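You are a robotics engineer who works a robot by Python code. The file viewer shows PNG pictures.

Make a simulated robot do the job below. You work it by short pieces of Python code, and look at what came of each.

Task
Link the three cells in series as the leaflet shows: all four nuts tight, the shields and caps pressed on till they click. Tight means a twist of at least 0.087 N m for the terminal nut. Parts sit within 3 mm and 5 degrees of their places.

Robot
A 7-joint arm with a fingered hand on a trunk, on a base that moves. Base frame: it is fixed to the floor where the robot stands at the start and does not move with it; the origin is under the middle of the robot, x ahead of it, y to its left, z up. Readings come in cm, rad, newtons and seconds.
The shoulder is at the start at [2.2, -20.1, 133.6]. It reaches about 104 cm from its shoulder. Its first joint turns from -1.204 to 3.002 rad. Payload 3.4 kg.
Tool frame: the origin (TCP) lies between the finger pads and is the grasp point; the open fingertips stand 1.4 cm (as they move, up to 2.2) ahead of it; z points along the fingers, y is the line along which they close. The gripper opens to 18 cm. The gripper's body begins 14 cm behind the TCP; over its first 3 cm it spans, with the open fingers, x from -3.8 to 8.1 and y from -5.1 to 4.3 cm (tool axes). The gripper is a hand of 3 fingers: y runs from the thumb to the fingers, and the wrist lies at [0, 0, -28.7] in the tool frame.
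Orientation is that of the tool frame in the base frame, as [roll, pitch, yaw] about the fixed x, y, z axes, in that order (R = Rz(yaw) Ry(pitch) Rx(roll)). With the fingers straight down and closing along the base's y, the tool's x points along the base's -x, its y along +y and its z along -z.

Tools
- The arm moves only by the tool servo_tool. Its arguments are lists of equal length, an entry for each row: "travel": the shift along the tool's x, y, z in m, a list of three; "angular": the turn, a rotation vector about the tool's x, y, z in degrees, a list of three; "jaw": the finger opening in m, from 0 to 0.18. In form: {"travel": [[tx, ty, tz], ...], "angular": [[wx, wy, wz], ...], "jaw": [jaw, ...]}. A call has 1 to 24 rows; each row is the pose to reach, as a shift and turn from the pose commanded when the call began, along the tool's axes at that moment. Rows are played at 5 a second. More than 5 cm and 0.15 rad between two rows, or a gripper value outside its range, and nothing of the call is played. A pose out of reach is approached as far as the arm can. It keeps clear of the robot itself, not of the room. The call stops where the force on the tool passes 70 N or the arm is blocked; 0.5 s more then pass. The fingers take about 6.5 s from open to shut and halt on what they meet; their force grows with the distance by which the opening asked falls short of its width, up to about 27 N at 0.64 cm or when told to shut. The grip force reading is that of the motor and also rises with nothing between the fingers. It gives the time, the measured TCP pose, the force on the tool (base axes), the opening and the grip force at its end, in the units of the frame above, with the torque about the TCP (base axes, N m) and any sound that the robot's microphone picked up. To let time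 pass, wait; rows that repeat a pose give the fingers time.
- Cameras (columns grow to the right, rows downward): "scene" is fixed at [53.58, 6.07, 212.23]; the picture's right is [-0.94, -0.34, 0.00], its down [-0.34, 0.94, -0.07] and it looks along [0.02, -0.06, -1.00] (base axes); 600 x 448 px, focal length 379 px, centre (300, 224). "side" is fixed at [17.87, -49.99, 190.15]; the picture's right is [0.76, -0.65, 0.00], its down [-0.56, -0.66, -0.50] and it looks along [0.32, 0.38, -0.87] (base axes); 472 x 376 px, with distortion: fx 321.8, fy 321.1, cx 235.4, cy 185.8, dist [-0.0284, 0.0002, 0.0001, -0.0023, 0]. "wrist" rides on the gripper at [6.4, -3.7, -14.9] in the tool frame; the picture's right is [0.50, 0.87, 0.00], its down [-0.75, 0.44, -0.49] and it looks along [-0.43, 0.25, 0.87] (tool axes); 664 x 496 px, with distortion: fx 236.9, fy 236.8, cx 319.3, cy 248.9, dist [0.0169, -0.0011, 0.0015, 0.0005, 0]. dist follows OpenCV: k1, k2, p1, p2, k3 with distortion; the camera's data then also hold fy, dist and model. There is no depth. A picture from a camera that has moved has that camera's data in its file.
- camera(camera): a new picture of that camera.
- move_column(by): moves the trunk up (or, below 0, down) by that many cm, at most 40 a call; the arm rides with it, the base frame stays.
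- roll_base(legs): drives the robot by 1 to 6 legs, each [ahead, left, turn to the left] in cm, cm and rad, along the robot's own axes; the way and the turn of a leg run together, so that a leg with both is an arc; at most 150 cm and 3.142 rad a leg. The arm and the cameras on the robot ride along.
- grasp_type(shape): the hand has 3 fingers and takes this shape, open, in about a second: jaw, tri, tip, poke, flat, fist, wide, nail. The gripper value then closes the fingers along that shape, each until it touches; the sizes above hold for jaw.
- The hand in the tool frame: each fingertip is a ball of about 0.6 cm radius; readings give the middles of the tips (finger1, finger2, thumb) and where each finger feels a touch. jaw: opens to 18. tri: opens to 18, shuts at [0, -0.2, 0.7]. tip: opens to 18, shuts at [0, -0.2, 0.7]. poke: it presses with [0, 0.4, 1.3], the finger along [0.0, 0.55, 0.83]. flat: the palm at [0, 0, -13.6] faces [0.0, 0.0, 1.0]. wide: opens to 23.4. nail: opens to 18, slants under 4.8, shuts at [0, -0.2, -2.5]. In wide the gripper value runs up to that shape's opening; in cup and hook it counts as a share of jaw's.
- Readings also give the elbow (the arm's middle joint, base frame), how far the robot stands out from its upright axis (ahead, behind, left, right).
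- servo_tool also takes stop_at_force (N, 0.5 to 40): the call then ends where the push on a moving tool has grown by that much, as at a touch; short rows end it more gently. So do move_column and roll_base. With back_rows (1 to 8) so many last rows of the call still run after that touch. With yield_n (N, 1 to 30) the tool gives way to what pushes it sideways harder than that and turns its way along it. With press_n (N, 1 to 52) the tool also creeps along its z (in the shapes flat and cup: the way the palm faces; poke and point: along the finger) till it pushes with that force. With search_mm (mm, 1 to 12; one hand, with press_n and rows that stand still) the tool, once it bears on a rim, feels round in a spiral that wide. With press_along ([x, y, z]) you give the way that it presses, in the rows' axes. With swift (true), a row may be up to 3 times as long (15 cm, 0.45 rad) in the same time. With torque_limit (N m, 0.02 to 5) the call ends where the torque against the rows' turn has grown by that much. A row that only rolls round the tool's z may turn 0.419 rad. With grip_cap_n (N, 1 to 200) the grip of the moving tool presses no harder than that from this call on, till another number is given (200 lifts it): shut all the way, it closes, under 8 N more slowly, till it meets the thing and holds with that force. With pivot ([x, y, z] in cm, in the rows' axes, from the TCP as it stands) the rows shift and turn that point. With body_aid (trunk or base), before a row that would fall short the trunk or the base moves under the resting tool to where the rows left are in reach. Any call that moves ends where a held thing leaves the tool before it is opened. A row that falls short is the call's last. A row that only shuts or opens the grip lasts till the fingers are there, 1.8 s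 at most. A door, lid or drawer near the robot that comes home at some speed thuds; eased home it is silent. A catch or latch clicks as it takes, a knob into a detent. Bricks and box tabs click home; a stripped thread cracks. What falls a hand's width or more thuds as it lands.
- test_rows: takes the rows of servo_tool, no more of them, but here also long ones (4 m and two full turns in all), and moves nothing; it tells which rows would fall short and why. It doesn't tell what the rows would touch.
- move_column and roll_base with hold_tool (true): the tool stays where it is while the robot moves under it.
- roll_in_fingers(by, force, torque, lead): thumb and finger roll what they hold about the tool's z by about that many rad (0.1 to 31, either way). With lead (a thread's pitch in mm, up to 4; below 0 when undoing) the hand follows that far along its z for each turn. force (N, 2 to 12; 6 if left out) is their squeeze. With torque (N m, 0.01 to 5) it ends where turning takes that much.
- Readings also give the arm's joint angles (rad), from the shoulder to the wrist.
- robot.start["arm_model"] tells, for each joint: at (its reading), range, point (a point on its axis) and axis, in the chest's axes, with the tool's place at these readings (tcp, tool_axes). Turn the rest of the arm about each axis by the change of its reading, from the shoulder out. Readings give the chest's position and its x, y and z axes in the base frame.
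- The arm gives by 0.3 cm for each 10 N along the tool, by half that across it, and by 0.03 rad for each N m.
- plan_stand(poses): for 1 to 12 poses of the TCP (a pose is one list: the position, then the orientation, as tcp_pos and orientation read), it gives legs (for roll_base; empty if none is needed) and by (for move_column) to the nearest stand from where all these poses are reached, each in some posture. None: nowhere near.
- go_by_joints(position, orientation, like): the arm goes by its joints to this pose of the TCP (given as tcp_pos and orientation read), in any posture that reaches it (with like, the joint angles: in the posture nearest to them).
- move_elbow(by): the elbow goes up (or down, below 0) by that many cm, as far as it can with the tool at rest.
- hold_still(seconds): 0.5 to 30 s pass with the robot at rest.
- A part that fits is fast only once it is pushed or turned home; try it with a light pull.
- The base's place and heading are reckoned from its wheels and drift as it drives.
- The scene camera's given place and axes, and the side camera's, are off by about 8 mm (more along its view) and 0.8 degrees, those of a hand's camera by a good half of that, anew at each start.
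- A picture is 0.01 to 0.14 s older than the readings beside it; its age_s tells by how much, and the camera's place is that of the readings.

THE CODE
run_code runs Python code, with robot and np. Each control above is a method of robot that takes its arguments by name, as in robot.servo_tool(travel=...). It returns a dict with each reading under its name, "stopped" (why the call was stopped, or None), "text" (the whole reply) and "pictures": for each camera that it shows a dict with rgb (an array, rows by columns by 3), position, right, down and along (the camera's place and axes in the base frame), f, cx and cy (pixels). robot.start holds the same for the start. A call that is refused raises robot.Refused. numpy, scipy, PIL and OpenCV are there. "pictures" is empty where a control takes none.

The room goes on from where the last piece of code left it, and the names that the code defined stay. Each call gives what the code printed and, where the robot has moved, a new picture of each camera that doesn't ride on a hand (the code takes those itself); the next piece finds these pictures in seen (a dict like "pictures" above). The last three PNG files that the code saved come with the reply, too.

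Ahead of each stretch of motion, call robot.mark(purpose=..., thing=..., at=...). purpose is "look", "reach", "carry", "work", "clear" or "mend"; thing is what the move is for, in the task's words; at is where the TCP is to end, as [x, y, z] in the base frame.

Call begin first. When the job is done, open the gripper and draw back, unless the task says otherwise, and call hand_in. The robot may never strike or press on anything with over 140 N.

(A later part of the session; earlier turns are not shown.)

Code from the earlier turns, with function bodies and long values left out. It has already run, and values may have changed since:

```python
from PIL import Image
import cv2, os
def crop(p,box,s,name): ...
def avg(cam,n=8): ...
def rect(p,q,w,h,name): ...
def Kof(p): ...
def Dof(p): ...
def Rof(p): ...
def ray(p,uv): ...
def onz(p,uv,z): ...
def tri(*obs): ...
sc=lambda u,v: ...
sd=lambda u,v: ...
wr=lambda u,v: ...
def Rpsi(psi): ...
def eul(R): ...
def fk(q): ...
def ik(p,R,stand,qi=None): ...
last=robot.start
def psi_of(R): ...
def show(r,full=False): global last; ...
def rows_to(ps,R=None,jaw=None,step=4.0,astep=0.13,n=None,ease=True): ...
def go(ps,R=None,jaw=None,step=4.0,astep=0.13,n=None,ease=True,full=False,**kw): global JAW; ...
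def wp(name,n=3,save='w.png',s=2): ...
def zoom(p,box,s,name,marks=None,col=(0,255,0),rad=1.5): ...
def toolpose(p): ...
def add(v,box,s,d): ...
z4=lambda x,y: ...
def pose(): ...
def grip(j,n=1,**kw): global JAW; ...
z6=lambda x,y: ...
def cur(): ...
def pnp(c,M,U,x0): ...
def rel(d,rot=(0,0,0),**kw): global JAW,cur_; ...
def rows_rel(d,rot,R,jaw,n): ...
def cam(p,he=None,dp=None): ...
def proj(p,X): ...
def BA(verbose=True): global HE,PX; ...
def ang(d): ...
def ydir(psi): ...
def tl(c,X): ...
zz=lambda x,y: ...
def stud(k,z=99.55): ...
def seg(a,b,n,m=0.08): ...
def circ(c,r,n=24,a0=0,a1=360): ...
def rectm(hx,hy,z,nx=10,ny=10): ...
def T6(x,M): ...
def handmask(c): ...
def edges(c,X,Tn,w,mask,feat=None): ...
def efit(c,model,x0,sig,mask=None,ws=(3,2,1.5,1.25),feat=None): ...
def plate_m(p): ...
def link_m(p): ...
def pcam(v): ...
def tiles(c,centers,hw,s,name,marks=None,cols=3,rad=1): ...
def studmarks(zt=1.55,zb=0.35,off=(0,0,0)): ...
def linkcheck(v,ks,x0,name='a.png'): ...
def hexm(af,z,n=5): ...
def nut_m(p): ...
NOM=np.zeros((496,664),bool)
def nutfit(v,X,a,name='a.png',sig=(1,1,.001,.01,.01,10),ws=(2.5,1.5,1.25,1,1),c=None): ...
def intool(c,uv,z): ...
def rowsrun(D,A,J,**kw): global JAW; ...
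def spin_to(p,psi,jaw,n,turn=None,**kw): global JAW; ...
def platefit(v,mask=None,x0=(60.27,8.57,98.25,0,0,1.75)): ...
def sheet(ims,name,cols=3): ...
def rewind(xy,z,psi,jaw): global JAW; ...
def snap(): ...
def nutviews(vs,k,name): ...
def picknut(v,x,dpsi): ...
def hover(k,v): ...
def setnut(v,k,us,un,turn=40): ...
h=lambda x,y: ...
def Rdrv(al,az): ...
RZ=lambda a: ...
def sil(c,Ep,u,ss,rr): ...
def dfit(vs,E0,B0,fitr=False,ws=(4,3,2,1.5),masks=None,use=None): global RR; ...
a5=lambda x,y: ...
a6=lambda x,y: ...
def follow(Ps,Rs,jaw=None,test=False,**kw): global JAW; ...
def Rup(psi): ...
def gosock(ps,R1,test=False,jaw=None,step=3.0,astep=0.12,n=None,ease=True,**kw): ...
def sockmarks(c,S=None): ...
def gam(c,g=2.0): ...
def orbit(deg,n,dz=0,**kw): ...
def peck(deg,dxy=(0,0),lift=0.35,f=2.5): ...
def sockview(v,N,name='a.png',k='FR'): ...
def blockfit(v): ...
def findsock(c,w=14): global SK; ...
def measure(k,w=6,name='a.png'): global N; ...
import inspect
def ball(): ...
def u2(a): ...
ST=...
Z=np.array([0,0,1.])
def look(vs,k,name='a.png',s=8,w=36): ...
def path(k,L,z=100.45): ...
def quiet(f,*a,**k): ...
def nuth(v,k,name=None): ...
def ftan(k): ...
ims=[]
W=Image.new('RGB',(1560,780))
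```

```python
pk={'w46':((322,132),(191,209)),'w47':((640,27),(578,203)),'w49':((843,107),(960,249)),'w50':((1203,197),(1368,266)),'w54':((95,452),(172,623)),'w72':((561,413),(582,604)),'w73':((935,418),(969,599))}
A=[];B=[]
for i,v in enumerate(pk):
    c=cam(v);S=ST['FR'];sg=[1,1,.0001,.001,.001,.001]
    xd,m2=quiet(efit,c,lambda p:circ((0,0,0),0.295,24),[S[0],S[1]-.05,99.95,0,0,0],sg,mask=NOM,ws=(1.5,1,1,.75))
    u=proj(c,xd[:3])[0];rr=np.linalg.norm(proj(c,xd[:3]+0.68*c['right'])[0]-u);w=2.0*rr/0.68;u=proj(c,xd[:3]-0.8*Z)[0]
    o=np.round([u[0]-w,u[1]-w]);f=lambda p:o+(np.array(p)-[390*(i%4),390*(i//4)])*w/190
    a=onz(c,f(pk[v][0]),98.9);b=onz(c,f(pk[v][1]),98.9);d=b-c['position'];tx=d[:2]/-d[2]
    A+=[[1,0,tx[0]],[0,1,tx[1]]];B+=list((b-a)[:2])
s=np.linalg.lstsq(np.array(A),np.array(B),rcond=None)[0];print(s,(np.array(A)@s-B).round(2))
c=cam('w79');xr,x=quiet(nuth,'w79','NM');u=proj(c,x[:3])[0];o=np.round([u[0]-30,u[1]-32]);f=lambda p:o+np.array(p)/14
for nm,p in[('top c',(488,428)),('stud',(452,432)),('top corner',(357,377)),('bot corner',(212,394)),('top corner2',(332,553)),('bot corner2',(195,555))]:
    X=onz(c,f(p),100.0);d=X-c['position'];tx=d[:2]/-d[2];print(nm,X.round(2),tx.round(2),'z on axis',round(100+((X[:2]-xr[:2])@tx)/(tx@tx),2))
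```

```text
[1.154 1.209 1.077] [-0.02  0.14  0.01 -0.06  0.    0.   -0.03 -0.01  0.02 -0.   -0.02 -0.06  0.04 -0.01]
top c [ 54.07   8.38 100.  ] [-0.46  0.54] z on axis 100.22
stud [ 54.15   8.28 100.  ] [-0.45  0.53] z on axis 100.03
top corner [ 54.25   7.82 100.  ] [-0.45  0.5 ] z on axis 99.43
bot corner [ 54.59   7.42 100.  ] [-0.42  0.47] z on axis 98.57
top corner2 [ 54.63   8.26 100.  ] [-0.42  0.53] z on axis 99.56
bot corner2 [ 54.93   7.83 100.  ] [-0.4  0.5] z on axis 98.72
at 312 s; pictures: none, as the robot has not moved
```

```python
ST['FR']=np.array([66.44,3.78,0]);C=ST['FR']
robot.mark(purpose='reach',thing='terminal nut',at=[66.44,3.78,100.7])
follow([C+1.2*u2(-130)+100.7*Z,C+1.2*u2(-130)+101.6*Z,C+0.4*u2(-130)+102.6*Z,C+103*Z],[Rpsi(5)]*4,0.0)
wp('w82',6,save=None);nuth('w82','FR','a.png')
show(robot.grasp_type(shape='tip'));JAW=0.18
```

```text
time: 313.4 | tcp_pos: [66.43, 4.03, 102.93] | orientation: [3.138, -0.002, -3.06] | ft_force: [0.1, -0.3, 0.2] | torque: [-0.01, 0.01, 0.03] | gripper_width: 0.0 | grasp_force: 0.2 | fingertips: [[1.33, 0.75, -4.66], [-1.39, 0.74, -4.66], [-0.01, 0.0, 0.62]] | joint angles: [1.581, 0.141, -1.632, 1.909, 1.553, -1.511, 0.119] | joints allow a turn about the tool's z of: [2.793, -2.967]
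w82 FR axis [66.391  3.811] nut top z,side (np.float64(99.777), 0.082) stud (np.float64(99.948), 0.053) turn 21.3 sc 0.37 36
time: 314.3 | tcp_pos: [66.46, 4.01, 102.92] | orientation: [3.138, -0.002, -3.06] | ft_force: [-0.3, -0.4, -0.2] | torque: [0.0, 0.01, -0.02] | gripper_width: 17.64 | grasp_force: 0.0 | fingertips: [[7.84, 4.46, 0.79], [-7.84, 4.48, 0.91], [-0.01, -9.33, 0.83]] | joint angles: [1.581, 0.141, -1.632, 1.909, 1.552, -1.511, 0.119]
at 314 s; pictures: scene, side, a.png
```

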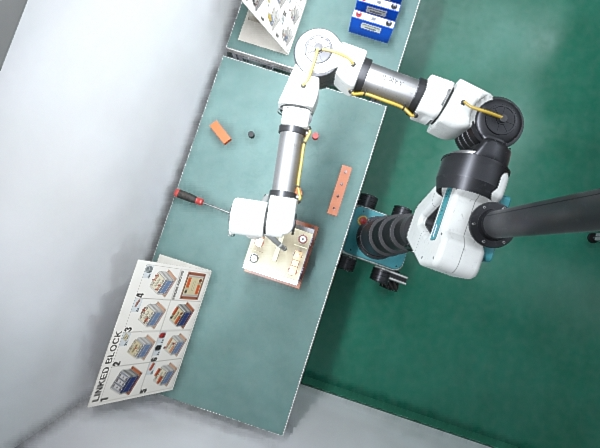

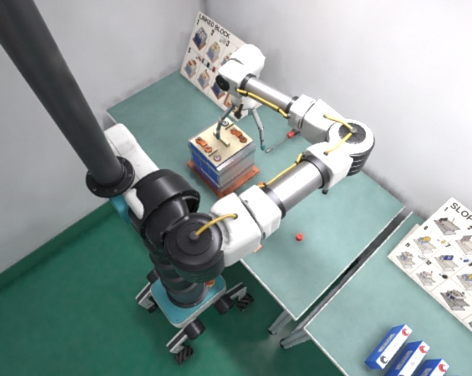

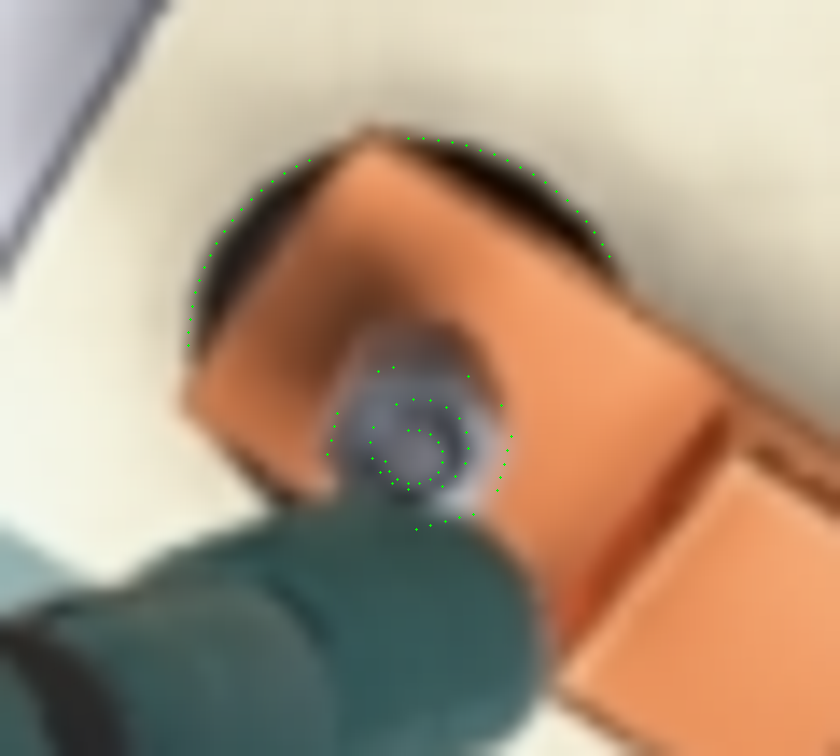

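```python
wp('w83',6,save=None);xr,x=nuth('w83','FR','a.png')
src=inspect.getsource(nuth).replace('def nuth(v,k,name=None)','def nuth(v,k,name=None,z0=99.9)').replace('99.82','z0').replace("return round(c['position'][2]+s*d[2],3)","return round(float(c['position'][2]+s*d[2]),3)");exec(src)
for k in('FM','NM','NL'): nuth('w83',k,'b.png' if k=='FM' else None,100.15)
zoom(cam('w83'),(250,100,560,340),4,'c.png')
```

```text
w83 FR axis [66.374  3.804] nut top z,side (np.float64(99.829), 0.018) stud (np.float64(99.881), 0.053) turn 55.5 sc 0.39 39
w83 FM axis [66.187  8.776] nut top z,side (100.191, 0.052) stud (100.044, 0.06) turn 38.5 sc 0.25 4
w83 NM axis [54.046  8.356] nut top z,side (100.228, 0.011) stud (100.116, 0.005) turn 47.1 sc 0.27 49
w83 NL axis [53.869 13.361] nut top z,side (100.181, 0.034) stud (100.064, 0.03) turn 47.9 sc 0.31 13
at 314 s; pictures: a.png, b.png, c.png
```

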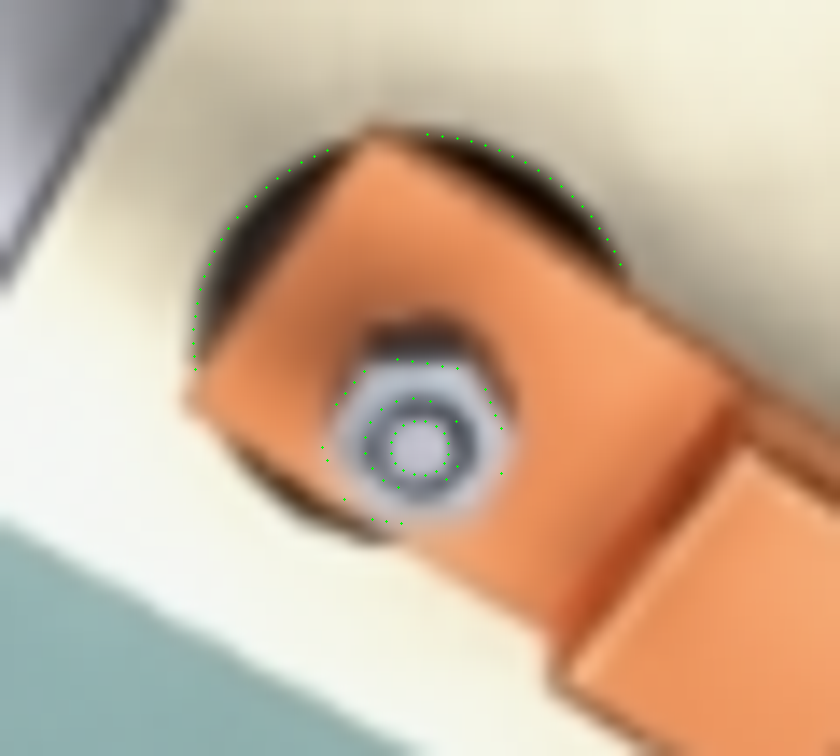

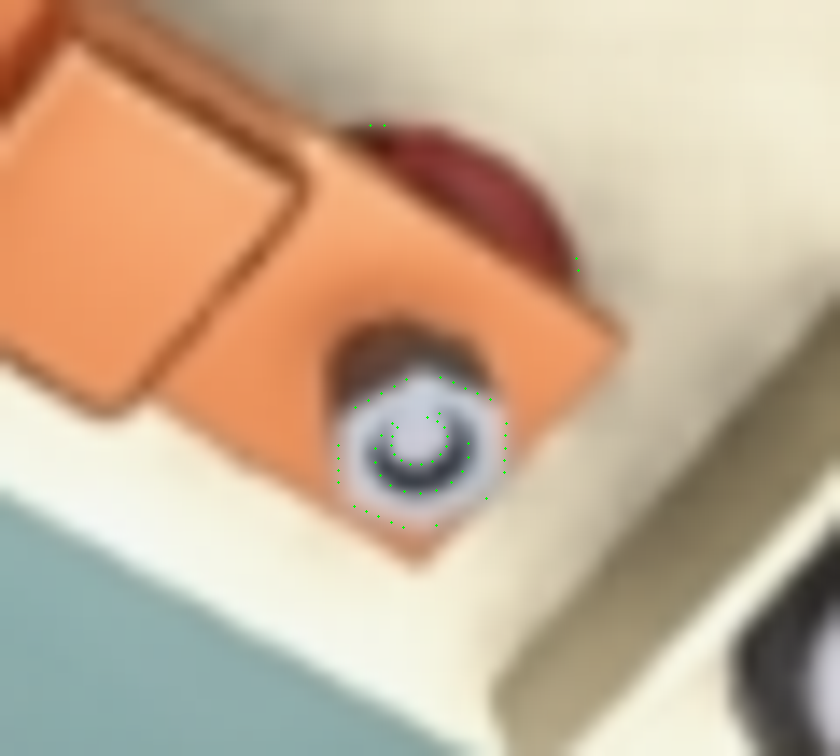

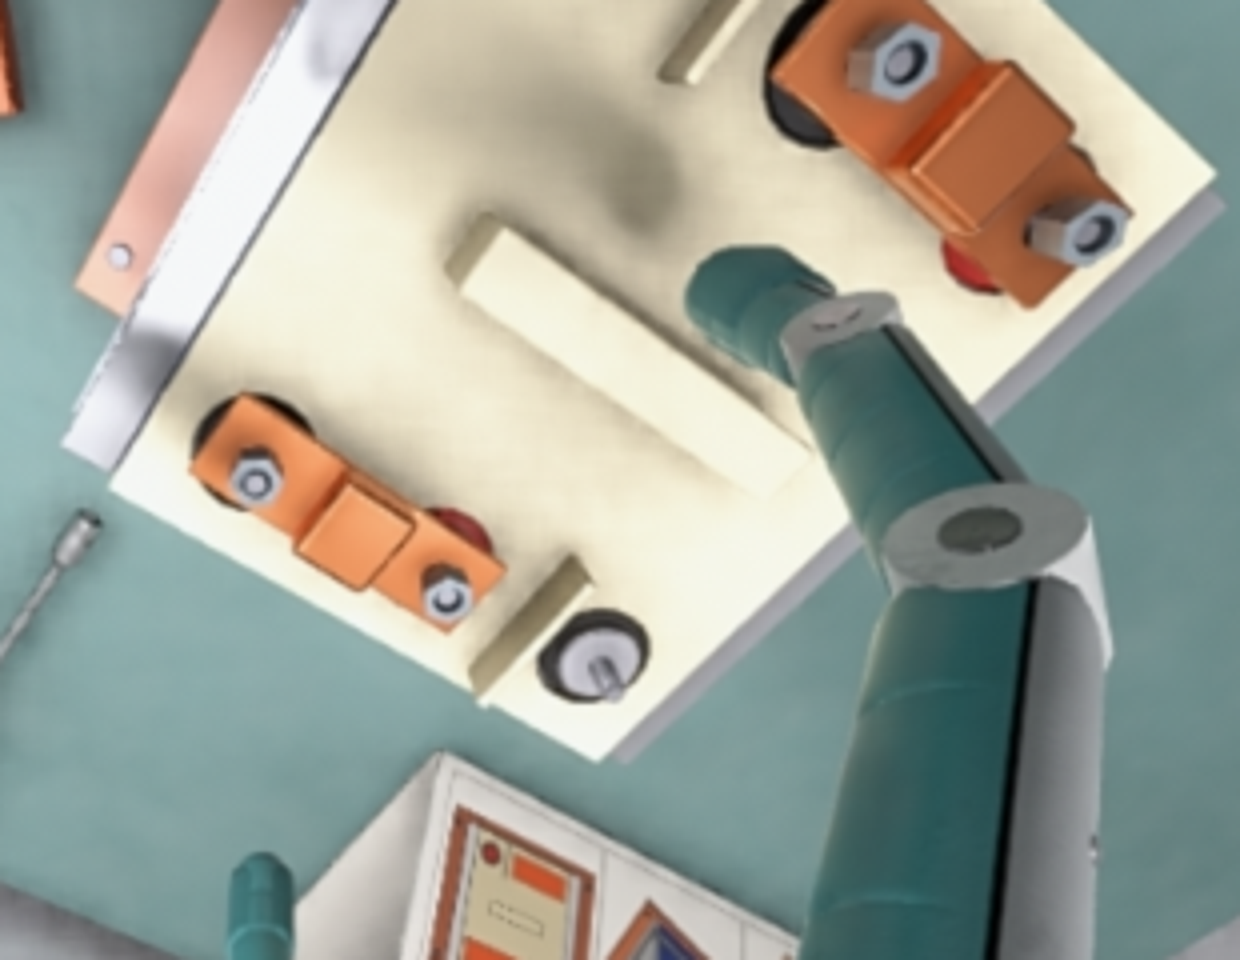

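```python
ST['FR']=np.array([66.42,3.83,0]);C=ST['FR']
go([C+102.4*Z],Rpsi(118),0.017,n=24)
go([C+101.7*Z],Rpsi(118),0.017,n=5)
wp('w84',4,save=None);x=nutfit('w84',[66.42,3.83,99.85],57);print(cur()[0])
```

```text
time: 319.5 | tcp_pos: [66.56, 3.76, 102.52] | orientation: [-3.136, 0.007, -1.086] | ft_force: [0.2, 0.6, 0.2] | torque: [0.03, 0.01, -0.01] | gripper_width: 1.64 | grasp_force: 0.0 | fingertips: [[1.19, 0.7, 0.72], [-1.27, 0.74, 0.82], [0.02, -1.51, 0.73]] | joint angles: [1.576, 0.15, -1.642, 1.918, 1.539, -1.497, -1.854] | joints allow a turn about the tool's z of: [4.887, -1.047]
time: 320.8 | tcp_pos: [66.39, 3.79, 101.65] | orientation: [3.136, 0.0, -1.076] | ft_force: [0.1, -0.1, 0.0] | torque: [-0.02, 0.0, 0.02] | gripper_width: 1.64 | grasp_force: 0.1 | fingertips: [[1.19, 0.7, 0.72], [-1.27, 0.74, 0.82], [0.02, -1.51, 0.73]] | joint angles: [1.566, 0.143, -1.653, 1.911, 1.536, -1.497, -1.864] | joints allow a turn about the tool's z of: [4.887, -1.047]
fit [66.519  3.775 99.85   0.    -0.    69.288] n 43 med 0.1
in tool [ 0.039 -0.191  1.77 ] turn -49.1
[ 66.34    3.721 101.621]
at 321 s; pictures: scene, side, a.png
```

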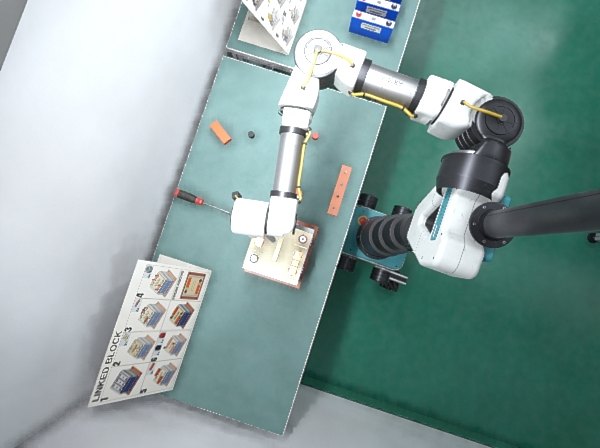

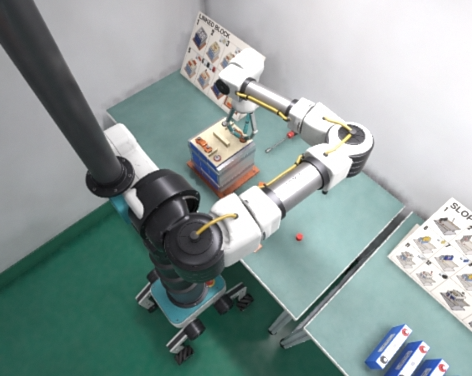

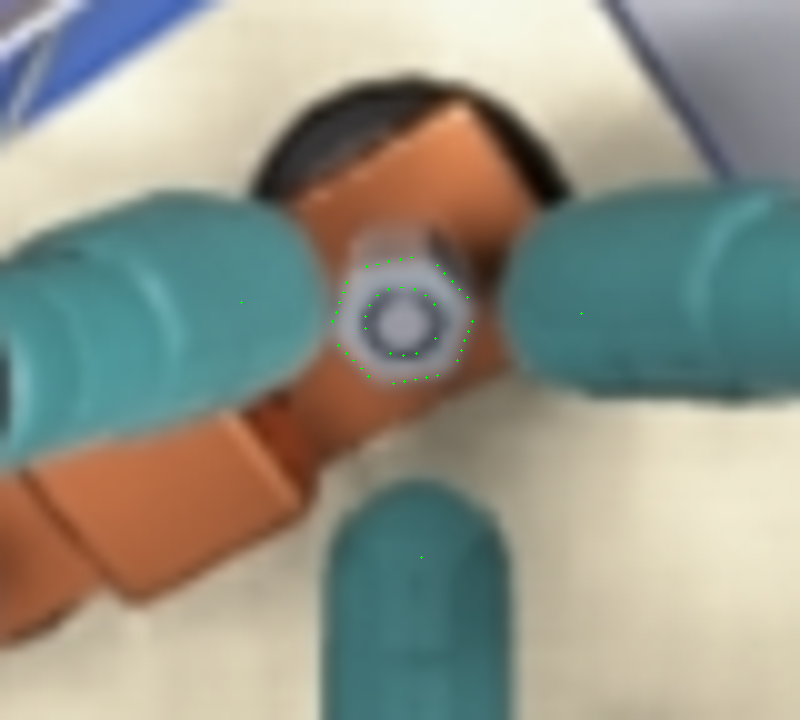

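```python
ST['FR']=np.array([66.46,3.81,0]);C=ST['FR']
robot.mark(purpose='work',thing='terminal nut',at=[66.46,3.81,100.6])
go([C+100.65*Z],Rpsi(124),0.017,n=3)
grip(0.005,1,grip_cap_n=8)
wp('w85',3,save=None)
rowsrun([[0,0,0]]*3,[20,40,60],0.005)
wp('w86',3,save=None)
rowsrun([[0,0,0]]*3,[20,40,60],0.005)
wp('w87',3,save=None)
look(['w85','w86','w87'],'FR',s=8,w=32)
```

```text
time: 321.9 | tcp_pos: [66.51, 3.92, 100.83] | orientation: [3.141, -0.005, -0.976] | ft_force: [-0.1, -1.0, -0.8] | torque: [0.01, -0.01, 0.01] | gripper_width: 1.64 | grasp_force: 0.1 | fingertips: [[1.19, 0.7, 0.72], [-1.27, 0.74, 0.82], [0.02, -1.51, 0.73]] | joint angles: [1.555, 0.136, -1.67, 1.904, 1.513, -1.489, -1.963] | joints allow a turn about the tool's z of: [4.887, -1.047]
time: 323.1 | tcp_pos: [66.39, 3.93, 100.87] | orientation: [3.141, -0.003, -0.976] | ft_force: [-2.2, -1.3, 5.3] | mean force: [-0.78, -0.29, 1.68] | torque: [0.0, 0.01, -0.03] | gripper_width: 0.84 | grasp_force: 8.4 | fingertips: [[0.6, 0.28, 0.47], [-0.54, 0.38, 0.59], [-0.01, -0.54, 0.42]] | touch: [[0.29, 0.33, 1.11], -, -] | joint angles: [1.557, 0.136, -1.667, 1.904, 1.517, -1.491, -1.963] | joints allow a turn about the tool's z of: [4.887, -1.047]
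time: 324.3 | tcp_pos: [66.31, 3.95, 100.98] | orientation: [-3.138, -0.003, -2.029] | ft_force: [-2.3, 0.3, 6.6] | torque: [-0.04, 0.02, -0.03] | gripper_width: 0.64 | grasp_force: 7.3 | fingertips: [[0.68, 0.16, 0.64], [-0.44, 0.41, 0.63], [0.0, -0.58, 0.52]] | touch: [[0.42, 0.09, 1.12], [-0.28, 0.14, 1.1], [-0.03, -0.4, 0.98]] | joint angles: [1.56, 0.134, -1.655, 1.904, 1.524, -1.503, -0.911] | joints allow a turn about the tool's z of: [3.84, -2.094]
time: 325.5 | tcp_pos: [66.41, 3.91, 100.98] | orientation: [-3.138, 0.001, -3.069] | ft_force: [0.5, -0.2, 6.4] | torque: [0.01, -0.03, 0.01] | gripper_width: 0.62 | grasp_force: 5.0 | fingertips: [[0.52, 0.17, 0.58], [-0.51, 0.34, 0.69], [-0.04, -0.59, 0.6]] | touch: [-, [-0.31, 0.11, 1.04], [0.03, -0.52, 0.96]] | joint angles: [1.524, 0.14, -1.632, 1.902, 1.496, -1.527, 0.127] | joints allow a turn about the tool's z of: [2.793, -3.142]
at 325 s; pictures: scene, side, a.png
```

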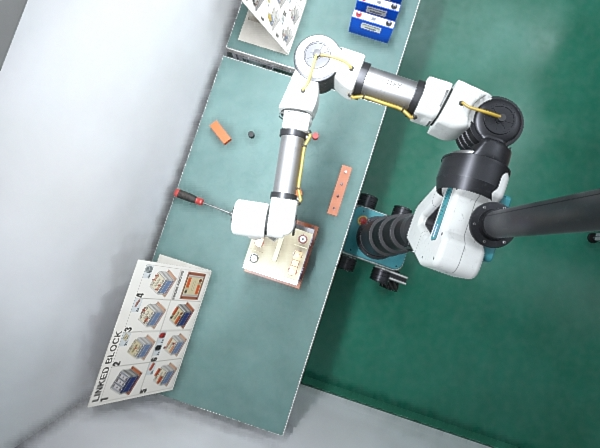

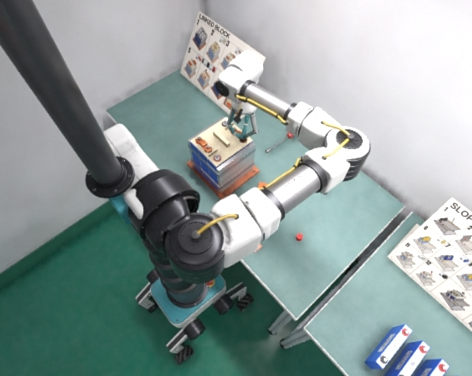

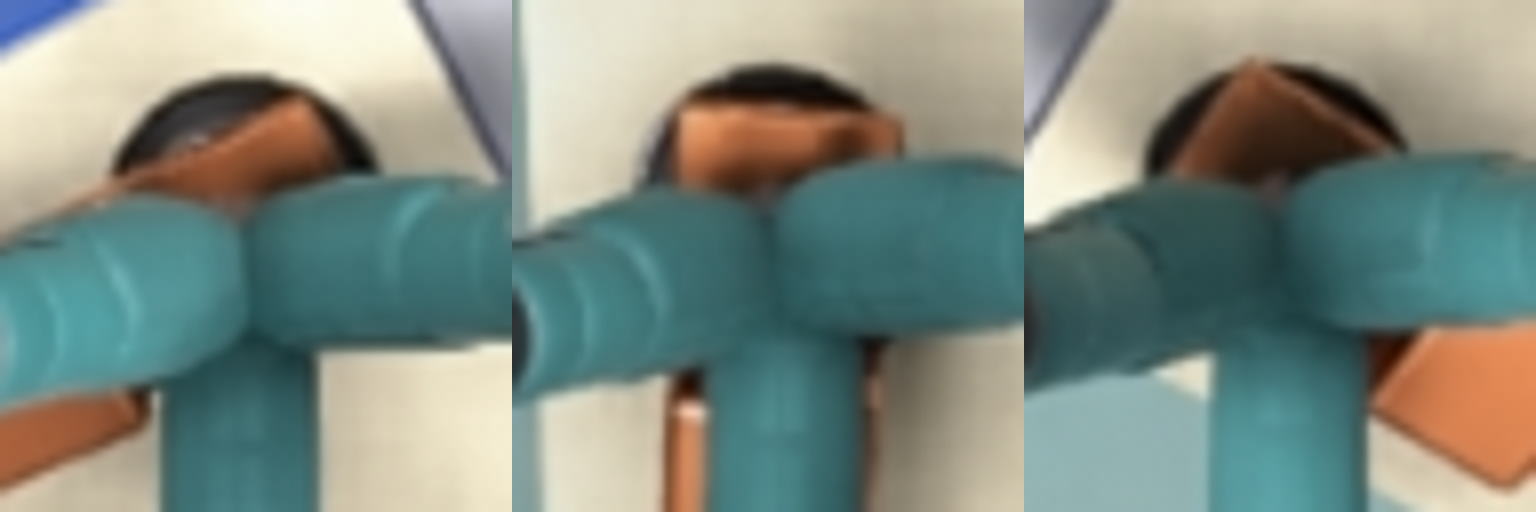

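```python
rowsrun([[0,0,-0.12]]*7,[0,20,40,60,80,100,120],0.010)
print(last['touch'] if 'touch' in last else None)
wp('w88',3,save=None)
look(['w87','w88'],'FR',s=8,w=32)
```

```text
time: 327.5 | tcp_pos: [66.46, 3.92, 100.42] | orientation: [-3.14, 0.001, 1.117] | ft_force: [-1.1, 0.2, 0.6] | torque: [-0.03, 0.0, -0.01] | gripper_width: 1.03 | grasp_force: 0.0 | fingertips: [[1.18, 0.8, 0.85], [-0.97, 0.52, 0.71], [0.03, -1.27, 0.8]] | joint angles: [1.468, 0.141, -1.585, 1.904, 1.457, -1.581, 2.218] | joints allow a turn about the tool's z of: [0.698, -5.236]
None
at 327 s; pictures: scene, side, a.png
```

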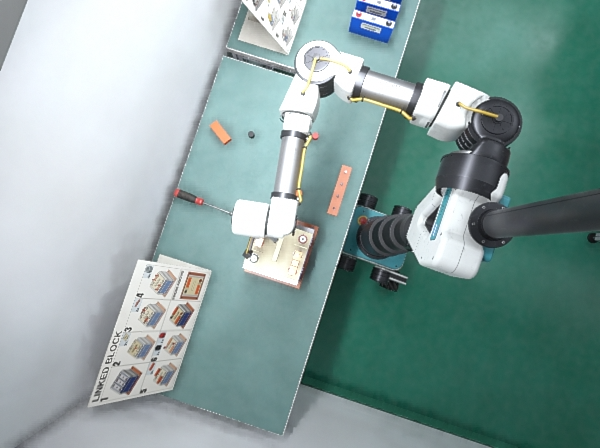

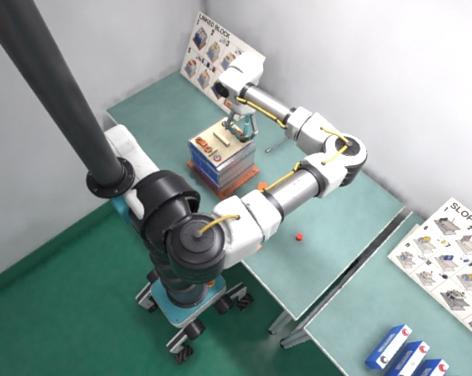

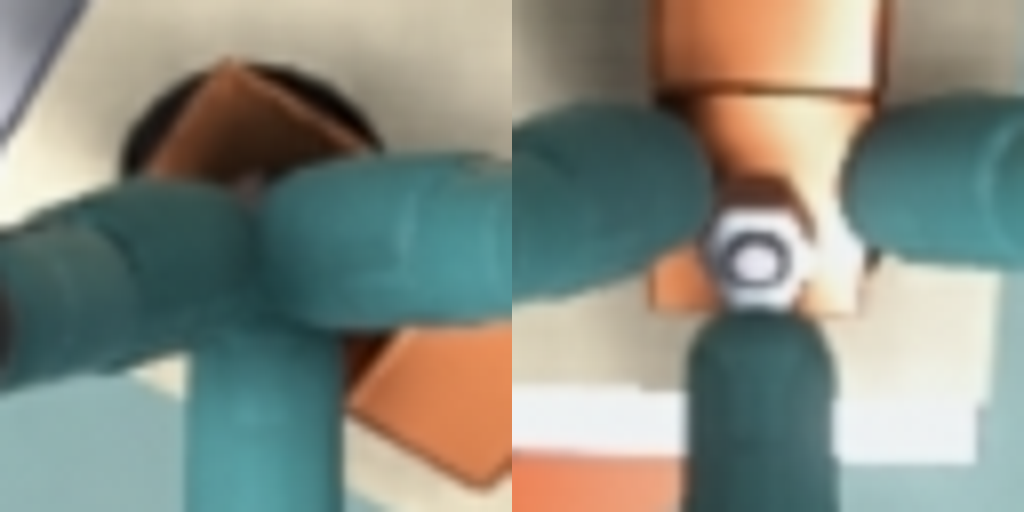

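```python
def proud(v,k,name=None,z0=99.85):
    c=cam(v);S=ST[k];sg=[1,1,.0001,.001,.001,.001];best=None
    for dx,dy in[(0,0),(.12,0),(-.12,0),(0,.12),(0,-.12)]:
      for a0 in(0,20,40):
        x,m=quiet(efit,c,nut_m,[S[0]+dx,S[1]+dy,z0,0,0,a0],[1,1,.0001,.001,.001,10],mask=NOM,ws=(2,1.25,1,1))
        M=nut_m([]);e,n,ok=edges(c,T6(x,M[:,:3]),T6(x,M[:,3:])-x[:3],1.25,NOM);res=np.abs(((proj(c,T6(x,M[:,:3]))-e)*n).sum(1));sc=np.where(ok,np.minimum(res,.6),.6).mean()
        if best is None or sc<best[0]: best=(sc,x,m)
    sc,x,m=best
    x2,m=quiet(efit,c,lambda p:hexm(1.03,0,6),x,[1,1,.0001,.001,.001,10],mask=NOM,ws=(1,1))
    xs,m3=quiet(efit,c,lambda p:circ((0,0,0),0.175,16),[x[0],x[1],z0,0,0,0],sg,mask=NOM,ws=(1.25,1,.75,.75))
    d=x[:3]-c['position'];tx=d[:2]/-d[2];pr=((xs[:2]-x2[:2])@tx)/(tx@tx)
    print(v,k,'nut',x2[:2].round(2),'in tool',tl(c,x2[:3]).round(2),'stud proud %.3f'%pr,'turn %.1f'%(x2[5]%60),'sc %.2f'%sc)
    if name:
        u=proj(c,x[:3])[0];zoom(c,(u[0]-30,u[1]-30,u[0]+30,u[1]+24),12,name,np.vstack([m,m3]),rad=.8)
    return x2,pr
for v in('w72','w73','w75','w79','w80','w83','w84','w88'): proud(v,'FR')
C=ST['FR']
follow([C+101.0*Z,C+101.5*Z],[cur()[1]]*2,0.016)
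rewind(C[:2],101.6,150,0.016)
wp('w89',4,save=None);proud('w89','FR','a.png')
```

```text
w72 FR nut [66.36  3.83] in tool [0.31 1.33 2.15] stud proud -0.018 turn 31.4 sc 0.25
w73 FR nut [66.42  3.82] in tool [ 1.46 -0.33  0.9 ] stud proud -0.033 turn 32.2 sc 0.18
w75 FR nut [66.45  3.82] in tool [-0.27  0.95  0.53] stud proud 0.000 turn 50.9 sc 0.26
w79 FR nut [66.48  3.8 ] in tool [ 1.6  -0.42  0.58] stud proud 0.014 turn 35.3 sc 0.24
w80 FR nut [66.46  3.83] in tool [0.11 0.65 0.73] stud proud 0.039 turn 25.5 sc 0.32
w83 FR nut [66.34  3.84] in tool [ 0.12 -0.2   3.05] stud proud 0.050 turn 3.8 sc 0.31
w84 FR nut [66.51  3.77] in tool [ 0.04 -0.19  1.77] stud proud 0.064 turn 10.3 sc 0.20
w88 FR nut [66.37  3.91] in tool [-0.01 -0.01  0.6 ] stud proud 0.079 turn 4.1 sc 0.32
time: 328.4 | tcp_pos: [66.48, 3.78, 101.57] | orientation: [-3.141, 0.001, 1.113] | ft_force: [-0.2, -0.7, 0.4] | torque: [0.0, 0.02, 0.01] | gripper_width: 1.43 | grasp_force: 0.1 | fingertips: [[1.21, 0.79, 0.66], [-1.16, 0.74, 0.73], [0.02, -1.41, 0.84]] | joint angles: [1.482, 0.145, -1.569, 1.911, 1.475, -1.595, 2.224] | joints allow a turn about the tool's z of: [0.873, -5.236]
time: 331.5 | tcp_pos: [66.62, 3.76, 101.69] | orientation: [3.138, -0.008, -0.522] | ft_force: [-0.6, 1.3, -0.2] | torque: [0.01, 0.01, 0.01] | gripper_width: 1.43 | grasp_force: 0.0 | fingertips: [[1.21, 0.79, 0.66], [-1.16, 0.74, 0.73], [0.02, -1.41, 0.84]] | joint angles: [1.56, 0.138, -1.648, 1.908, 1.524, -1.51, -2.417] | joints allow a turn about the tool's z of: [5.411, -0.524]
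w89 FR nut [66.5   3.81] in tool [-0.02  0.05  1.74] stud proud 0.097 turn 2.3 sc 0.22
at 331 s; pictures: scene, side, a.png
```

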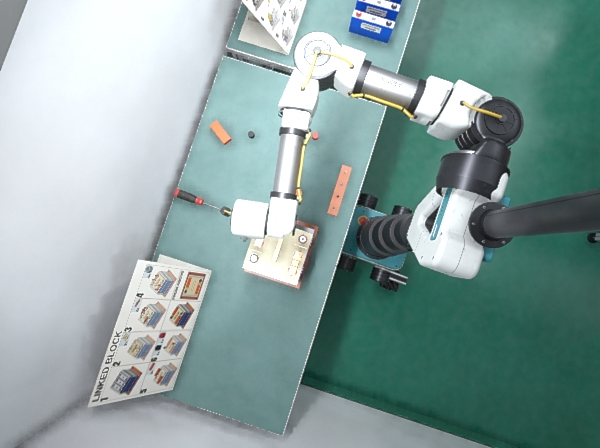

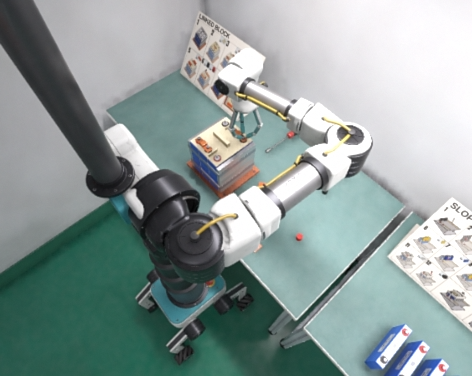

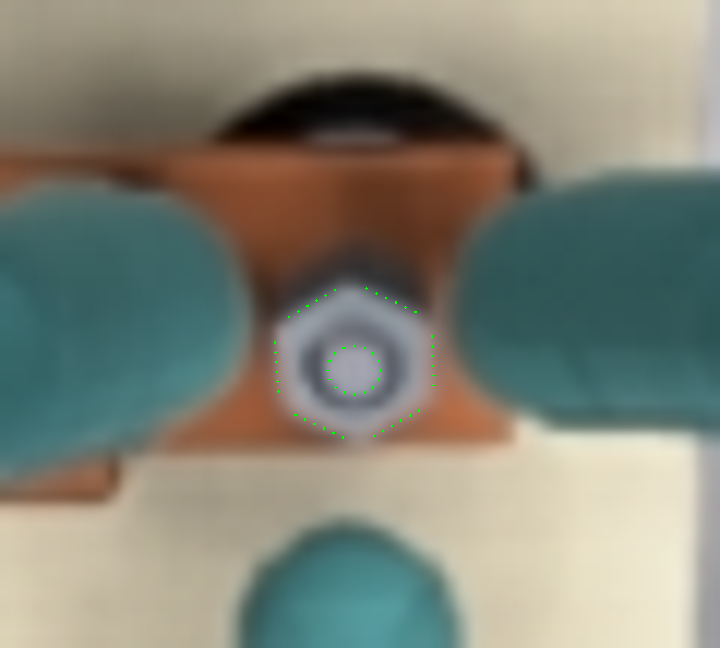

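```python
rowsrun([[0,0,0],[-0.03,0.01,-0.35],[-0.05,0.02,-0.65]],[0,0,0],0.005)
n=14
rowsrun([[0,0,0]]*n,[0]+list(np.linspace(0,299,n)[1:]),0.005,press_n=8)
rowsrun([[0,0,0.4],[0,0,0.8]],[0,0],[0.005,0.017])
wp('w90',4,save=None);proud('w90','FR','a.png',99.75)
```

```text
time: 332.6 | tcp_pos: [66.55, 4.0, 100.97] | orientation: [3.138, -0.006, -0.522] | ft_force: [0.3, -0.4, 0.6] | torque: [0.03, 0.01, 0.01] | gripper_width: 0.56 | grasp_force: 0.2 | fingertips: [[0.7, 0.38, 0.74], [-0.68, 0.39, 0.71], [-0.01, -0.86, 0.67]] | touch: [[0.46, 0.3, 1.2], [-0.57, 0.25, 1.2], -] | joint angles: [1.552, 0.138, -1.656, 1.908, 1.511, -1.503, -2.414] | joints allow a turn about the tool's z of: [5.411, -0.524]
time: 336.5 | tcp_pos: [66.35, 4.29, 100.85] | orientation: [-3.133, -0.01, 0.542] | ft_force: [-1.7, 3.1, 4.1] | torque: [-0.17, -0.06, 0.14] | gripper_width: 0.38 | grasp_force: 0.0 | fingertips: [[0.9, -0.09, 0.55], [-0.98, 0.32, 0.82], [-0.06, -0.08, 0.5]] | touch: [-, [-0.46, 0.2, 0.95], -] | joint angles: [1.25, 0.12, -1.384, 1.902, 1.3, -1.798, 2.751] | joints allow a turn about the tool's z of: [0.349, -5.76]
time: 337.5 | tcp_pos: [66.56, 3.62, 101.03] | orientation: [3.134, -0.005, 0.538] | ft_force: [0.6, -5.5, 1.9] | torque: [-0.03, -0.01, 0.02] | gripper_width: 1.79 | grasp_force: 0.1 | fingertips: [[1.32, 0.81, 0.78], [-1.23, 0.79, 0.66], [-0.05, -1.49, 0.69]] | touch: [-, -, [0.47, -1.89, 1.15]] | joint angles: [1.293, 0.124, -1.417, 1.904, 1.332, -1.78, 2.768] | joints allow a turn about the tool's z of: [0.175, -5.76]
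w90 FR nut [66.4   3.93] in tool [ 0.07 -0.3   1.22] stud proud 0.136 turn 12.5 sc 0.22
at 338 s; pictures: scene, side, a.png
```

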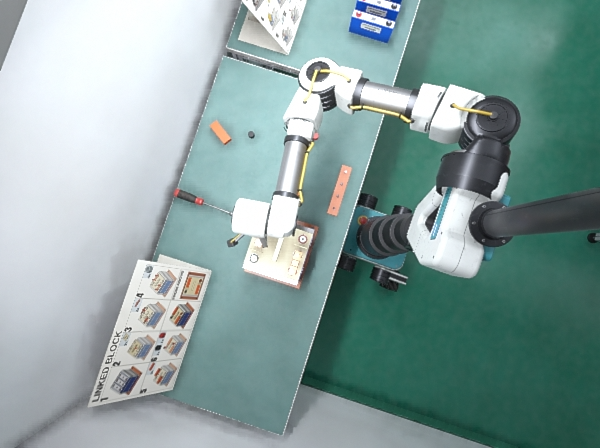

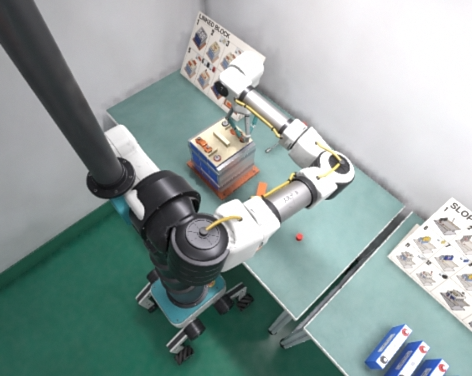

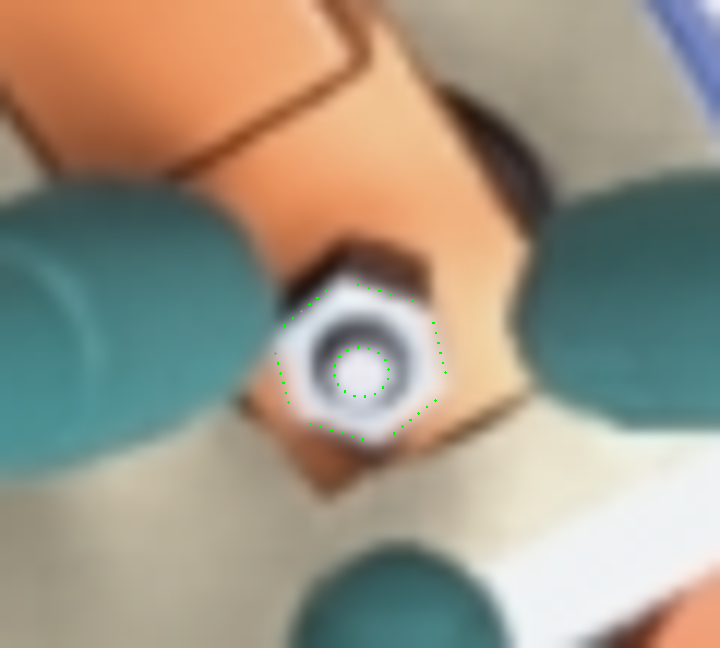

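```python
def back(psi,dz,jaw=0.015,dxy=(0,0),pre=1):
    a=psi_of(cur()[1])-psi
    if a>0:a-=360
    n=int(np.ceil(-a/23.5))
    D=[[0,0,dz*(i+1)/pre] for i in range(pre)];D[-1]=[dxy[0],dxy[1],dz]
    return rowsrun(D+[D[-1]]*n,[0]*pre+list(np.arange(1,n+1)/n*a),[JAW]*pre+[jaw]*n)
back(165,0.6,0.015)
wp('w91',4,save=None);x,pr=proud('w91','FR','a.png',99.8);print(x[:2]-cam('w91')['T'][:2])
```

```text
time: 341.1 | tcp_pos: [66.39, 3.96, 101.46] | orientation: [3.139, -0.008, -0.253] | ft_force: [0.2, 0.1, 0.2] | torque: [-0.01, 0.01, 0.0] | gripper_width: 1.37 | grasp_force: 0.1 | fingertips: [[1.16, 0.7, 0.7], [-1.25, 0.68, 0.7], [-0.03, -1.39, 0.64]] | joint angles: [1.534, 0.14, -1.62, 1.911, 1.504, -1.541, -2.686] | joints allow a turn about the tool's z of: [5.76, -0.175]
w91 FR nut [66.42  3.85] in tool [0.03 0.04 1.71] stud proud 0.174 turn 12.0 sc 0.27
[ 0.034 -0.054]
at 341 s; pictures: scene, side, a.png
```

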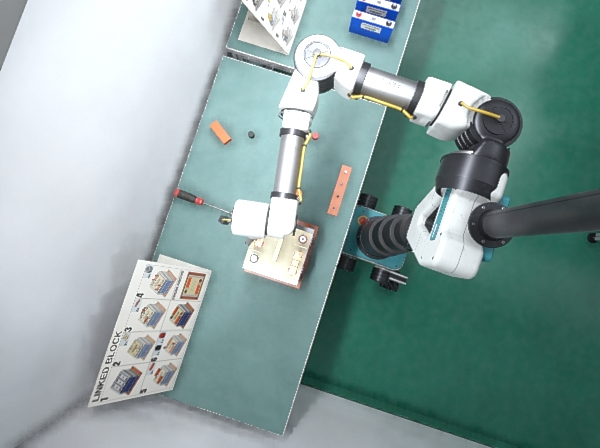

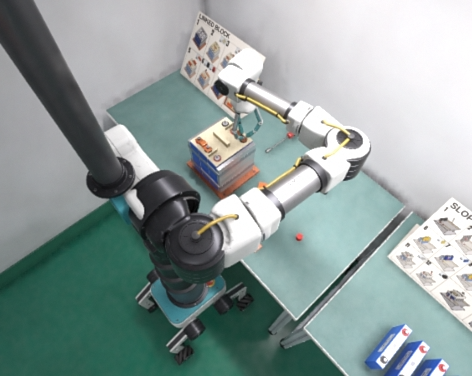

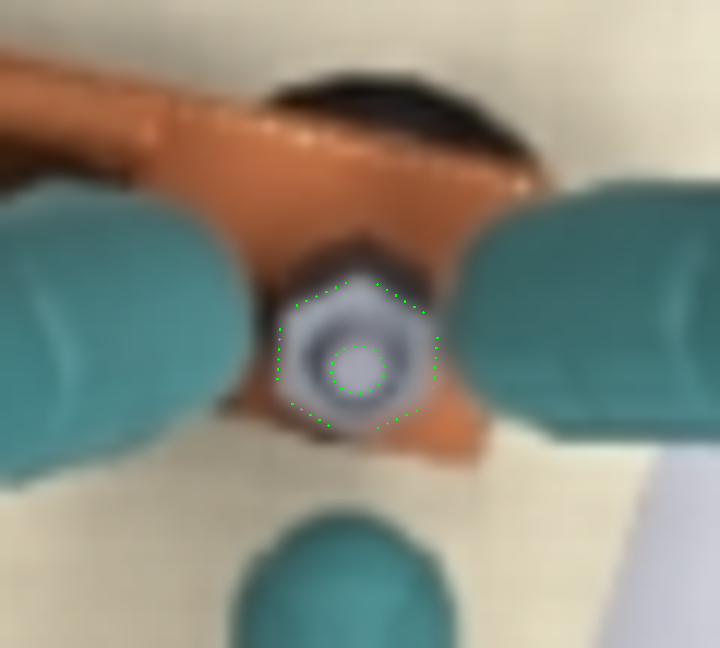

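```python
def twist(dz,dxy=(0,0),turn=260,press=8,jaw=0.005):
    rowsrun([[dxy[0],dxy[1],0],[dxy[0],dxy[1],dz*0.6],[dxy[0],dxy[1],dz]],[0,0,0],jaw)
    n=int(np.ceil(turn/23.5))+1
    rowsrun([[0,0,0]]*n,list(np.linspace(0,turn,n)),jaw,press_n=press)
twist(-0.55,(0.03,-0.05))
rowsrun([[0,0,0.5],[0,0,0.9]],[0,0],[0.005,0.015])
wp('w92',4,save=None);x,pr=proud('w92','FR','a.png',99.72);print(x[:2]-cam('w92')['T'][:2])
```

```text
time: 342.6 | tcp_pos: [66.57, 3.79, 100.99] | orientation: [3.14, -0.009, -0.256] | ft_force: [0.1, -0.2, 0.5] | torque: [0.01, 0.01, -0.04] | gripper_width: 0.51 | grasp_force: 0.2 | fingertips: [[0.79, 0.42, 0.79], [-0.74, 0.56, 0.75], [-0.05, -0.9, 0.73]] | joint angles: [1.525, 0.14, -1.625, 1.909, 1.496, -1.536, -2.684] | joints allow a turn about the tool's z of: [5.76, -0.175]
time: 345.9 | tcp_pos: [65.81, 3.92, 100.15] | orientation: [-3.136, 0.003, 1.498] | ft_force: [-17.8, -2.0, 6.3] | torque: [-0.04, 0.08, 0.23] | gripper_width: 0.35 | grasp_force: 0.1 | fingertips: [[0.89, -1.26, 0.53], [-1.41, 0.36, 0.83], [0.01, -0.78, 0.68]] | touch: [[1.44, -0.51, 0.58], [-1.16, 0.4, 1.37], -] | joint angles: [1.255, 0.117, -1.4, 1.902, 1.311, -1.796, 1.801] | joints allow a turn about the tool's z of: [1.222, -4.712]
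time: 347.1 | tcp_pos: [66.44, 3.88, 101.04] | orientation: [3.137, 0.002, 1.488] | ft_force: [-0.3, -0.7, 0.0] | torque: [0.01, -0.05, -0.04] | gripper_width: 1.46 | grasp_force: 0.2 | fingertips: [[1.11, 1.87, 0.79], [-0.91, 0.67, 0.72], [0.02, -1.36, 0.79]] | joint angles: [1.323, 0.129, -1.442, 1.906, 1.356, -1.745, 1.826] | joints allow a turn about the tool's z of: [1.222, -4.712]
w92 FR nut [66.38  3.81] in tool [-0.07 -0.03  1.31] stud proud 0.209 turn 38.5 sc 0.26
[-0.028 -0.068]
at 347 s; pictures: scene, side, a.png
```

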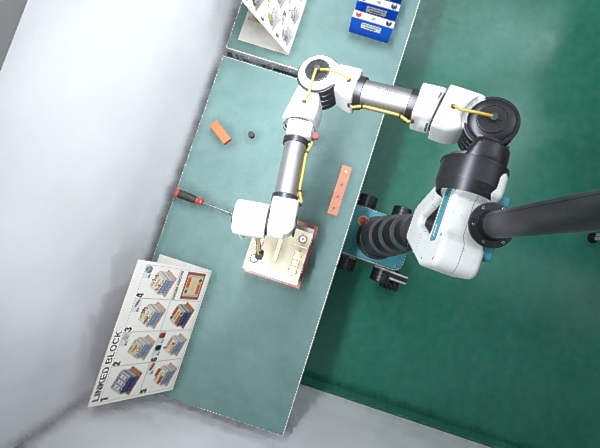

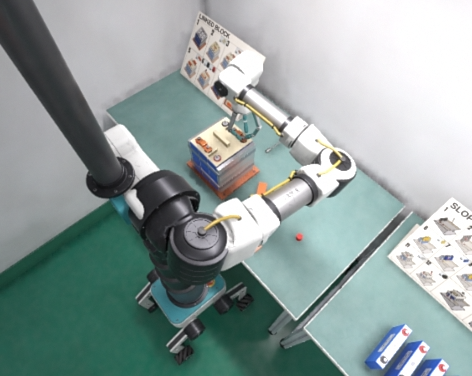

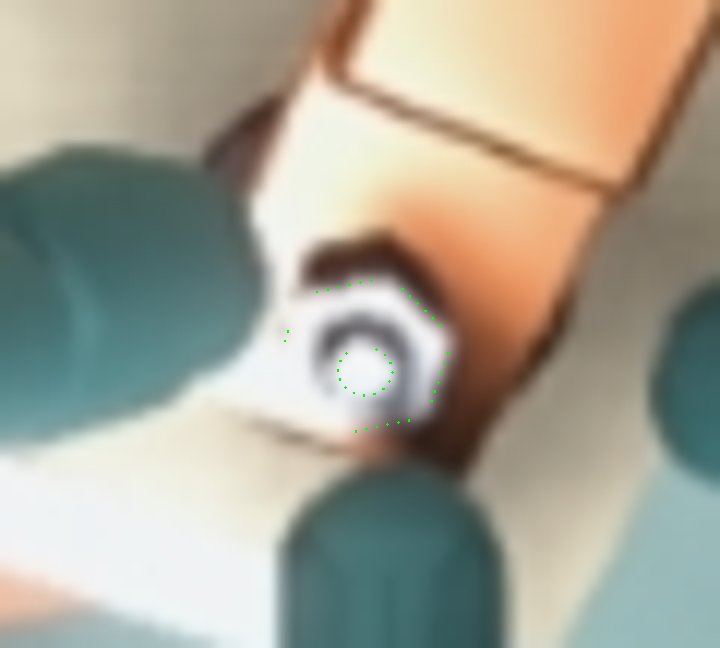

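```python
n=9
rowsrun([[0,0,0.6]]*(n+1),list(np.linspace(0,-120,n+1)),[0.015]+[0.03]*4+[0.017]*5)
wp('w93',4,save=None);x,pr=proud('w93','FR','a.png',99.72);print(x[:2]-cam('w93')['T'][:2]);nuth('w93','FR',None,99.7)
zoom(cam('w93'),(200,40,600,340),3,'c.png')
```

```text
time: 349.7 | tcp_pos: [66.53, 3.88, 101.57] | orientation: [-3.135, 0.002, -2.699] | ft_force: [-0.1, -0.4, -0.7] | torque: [0.01, 0.02, 0.03] | gripper_width: 1.67 | grasp_force: 0.1 | fingertips: [[1.29, 0.75, 0.68], [-1.18, 0.68, 0.71], [0.03, -1.56, 0.68]] | joint angles: [1.44, 0.14, -1.536, 1.911, 1.443, -1.635, -0.25] | joints allow a turn about the tool's z of: [3.316, -2.618]
w93 FR nut [66.54  3.78] in tool [ 0.02 -0.08  1.82] stud proud 0.132 turn 37.9 sc 0.21
[ 0.019 -0.085]
w93 FR axis [66.567  3.718] nut top z,side (99.767, 0.059) stud (99.92, 0.054) turn 36.4 sc 0.21 41
at 350 s; pictures: scene, side, a.png, c.png
```

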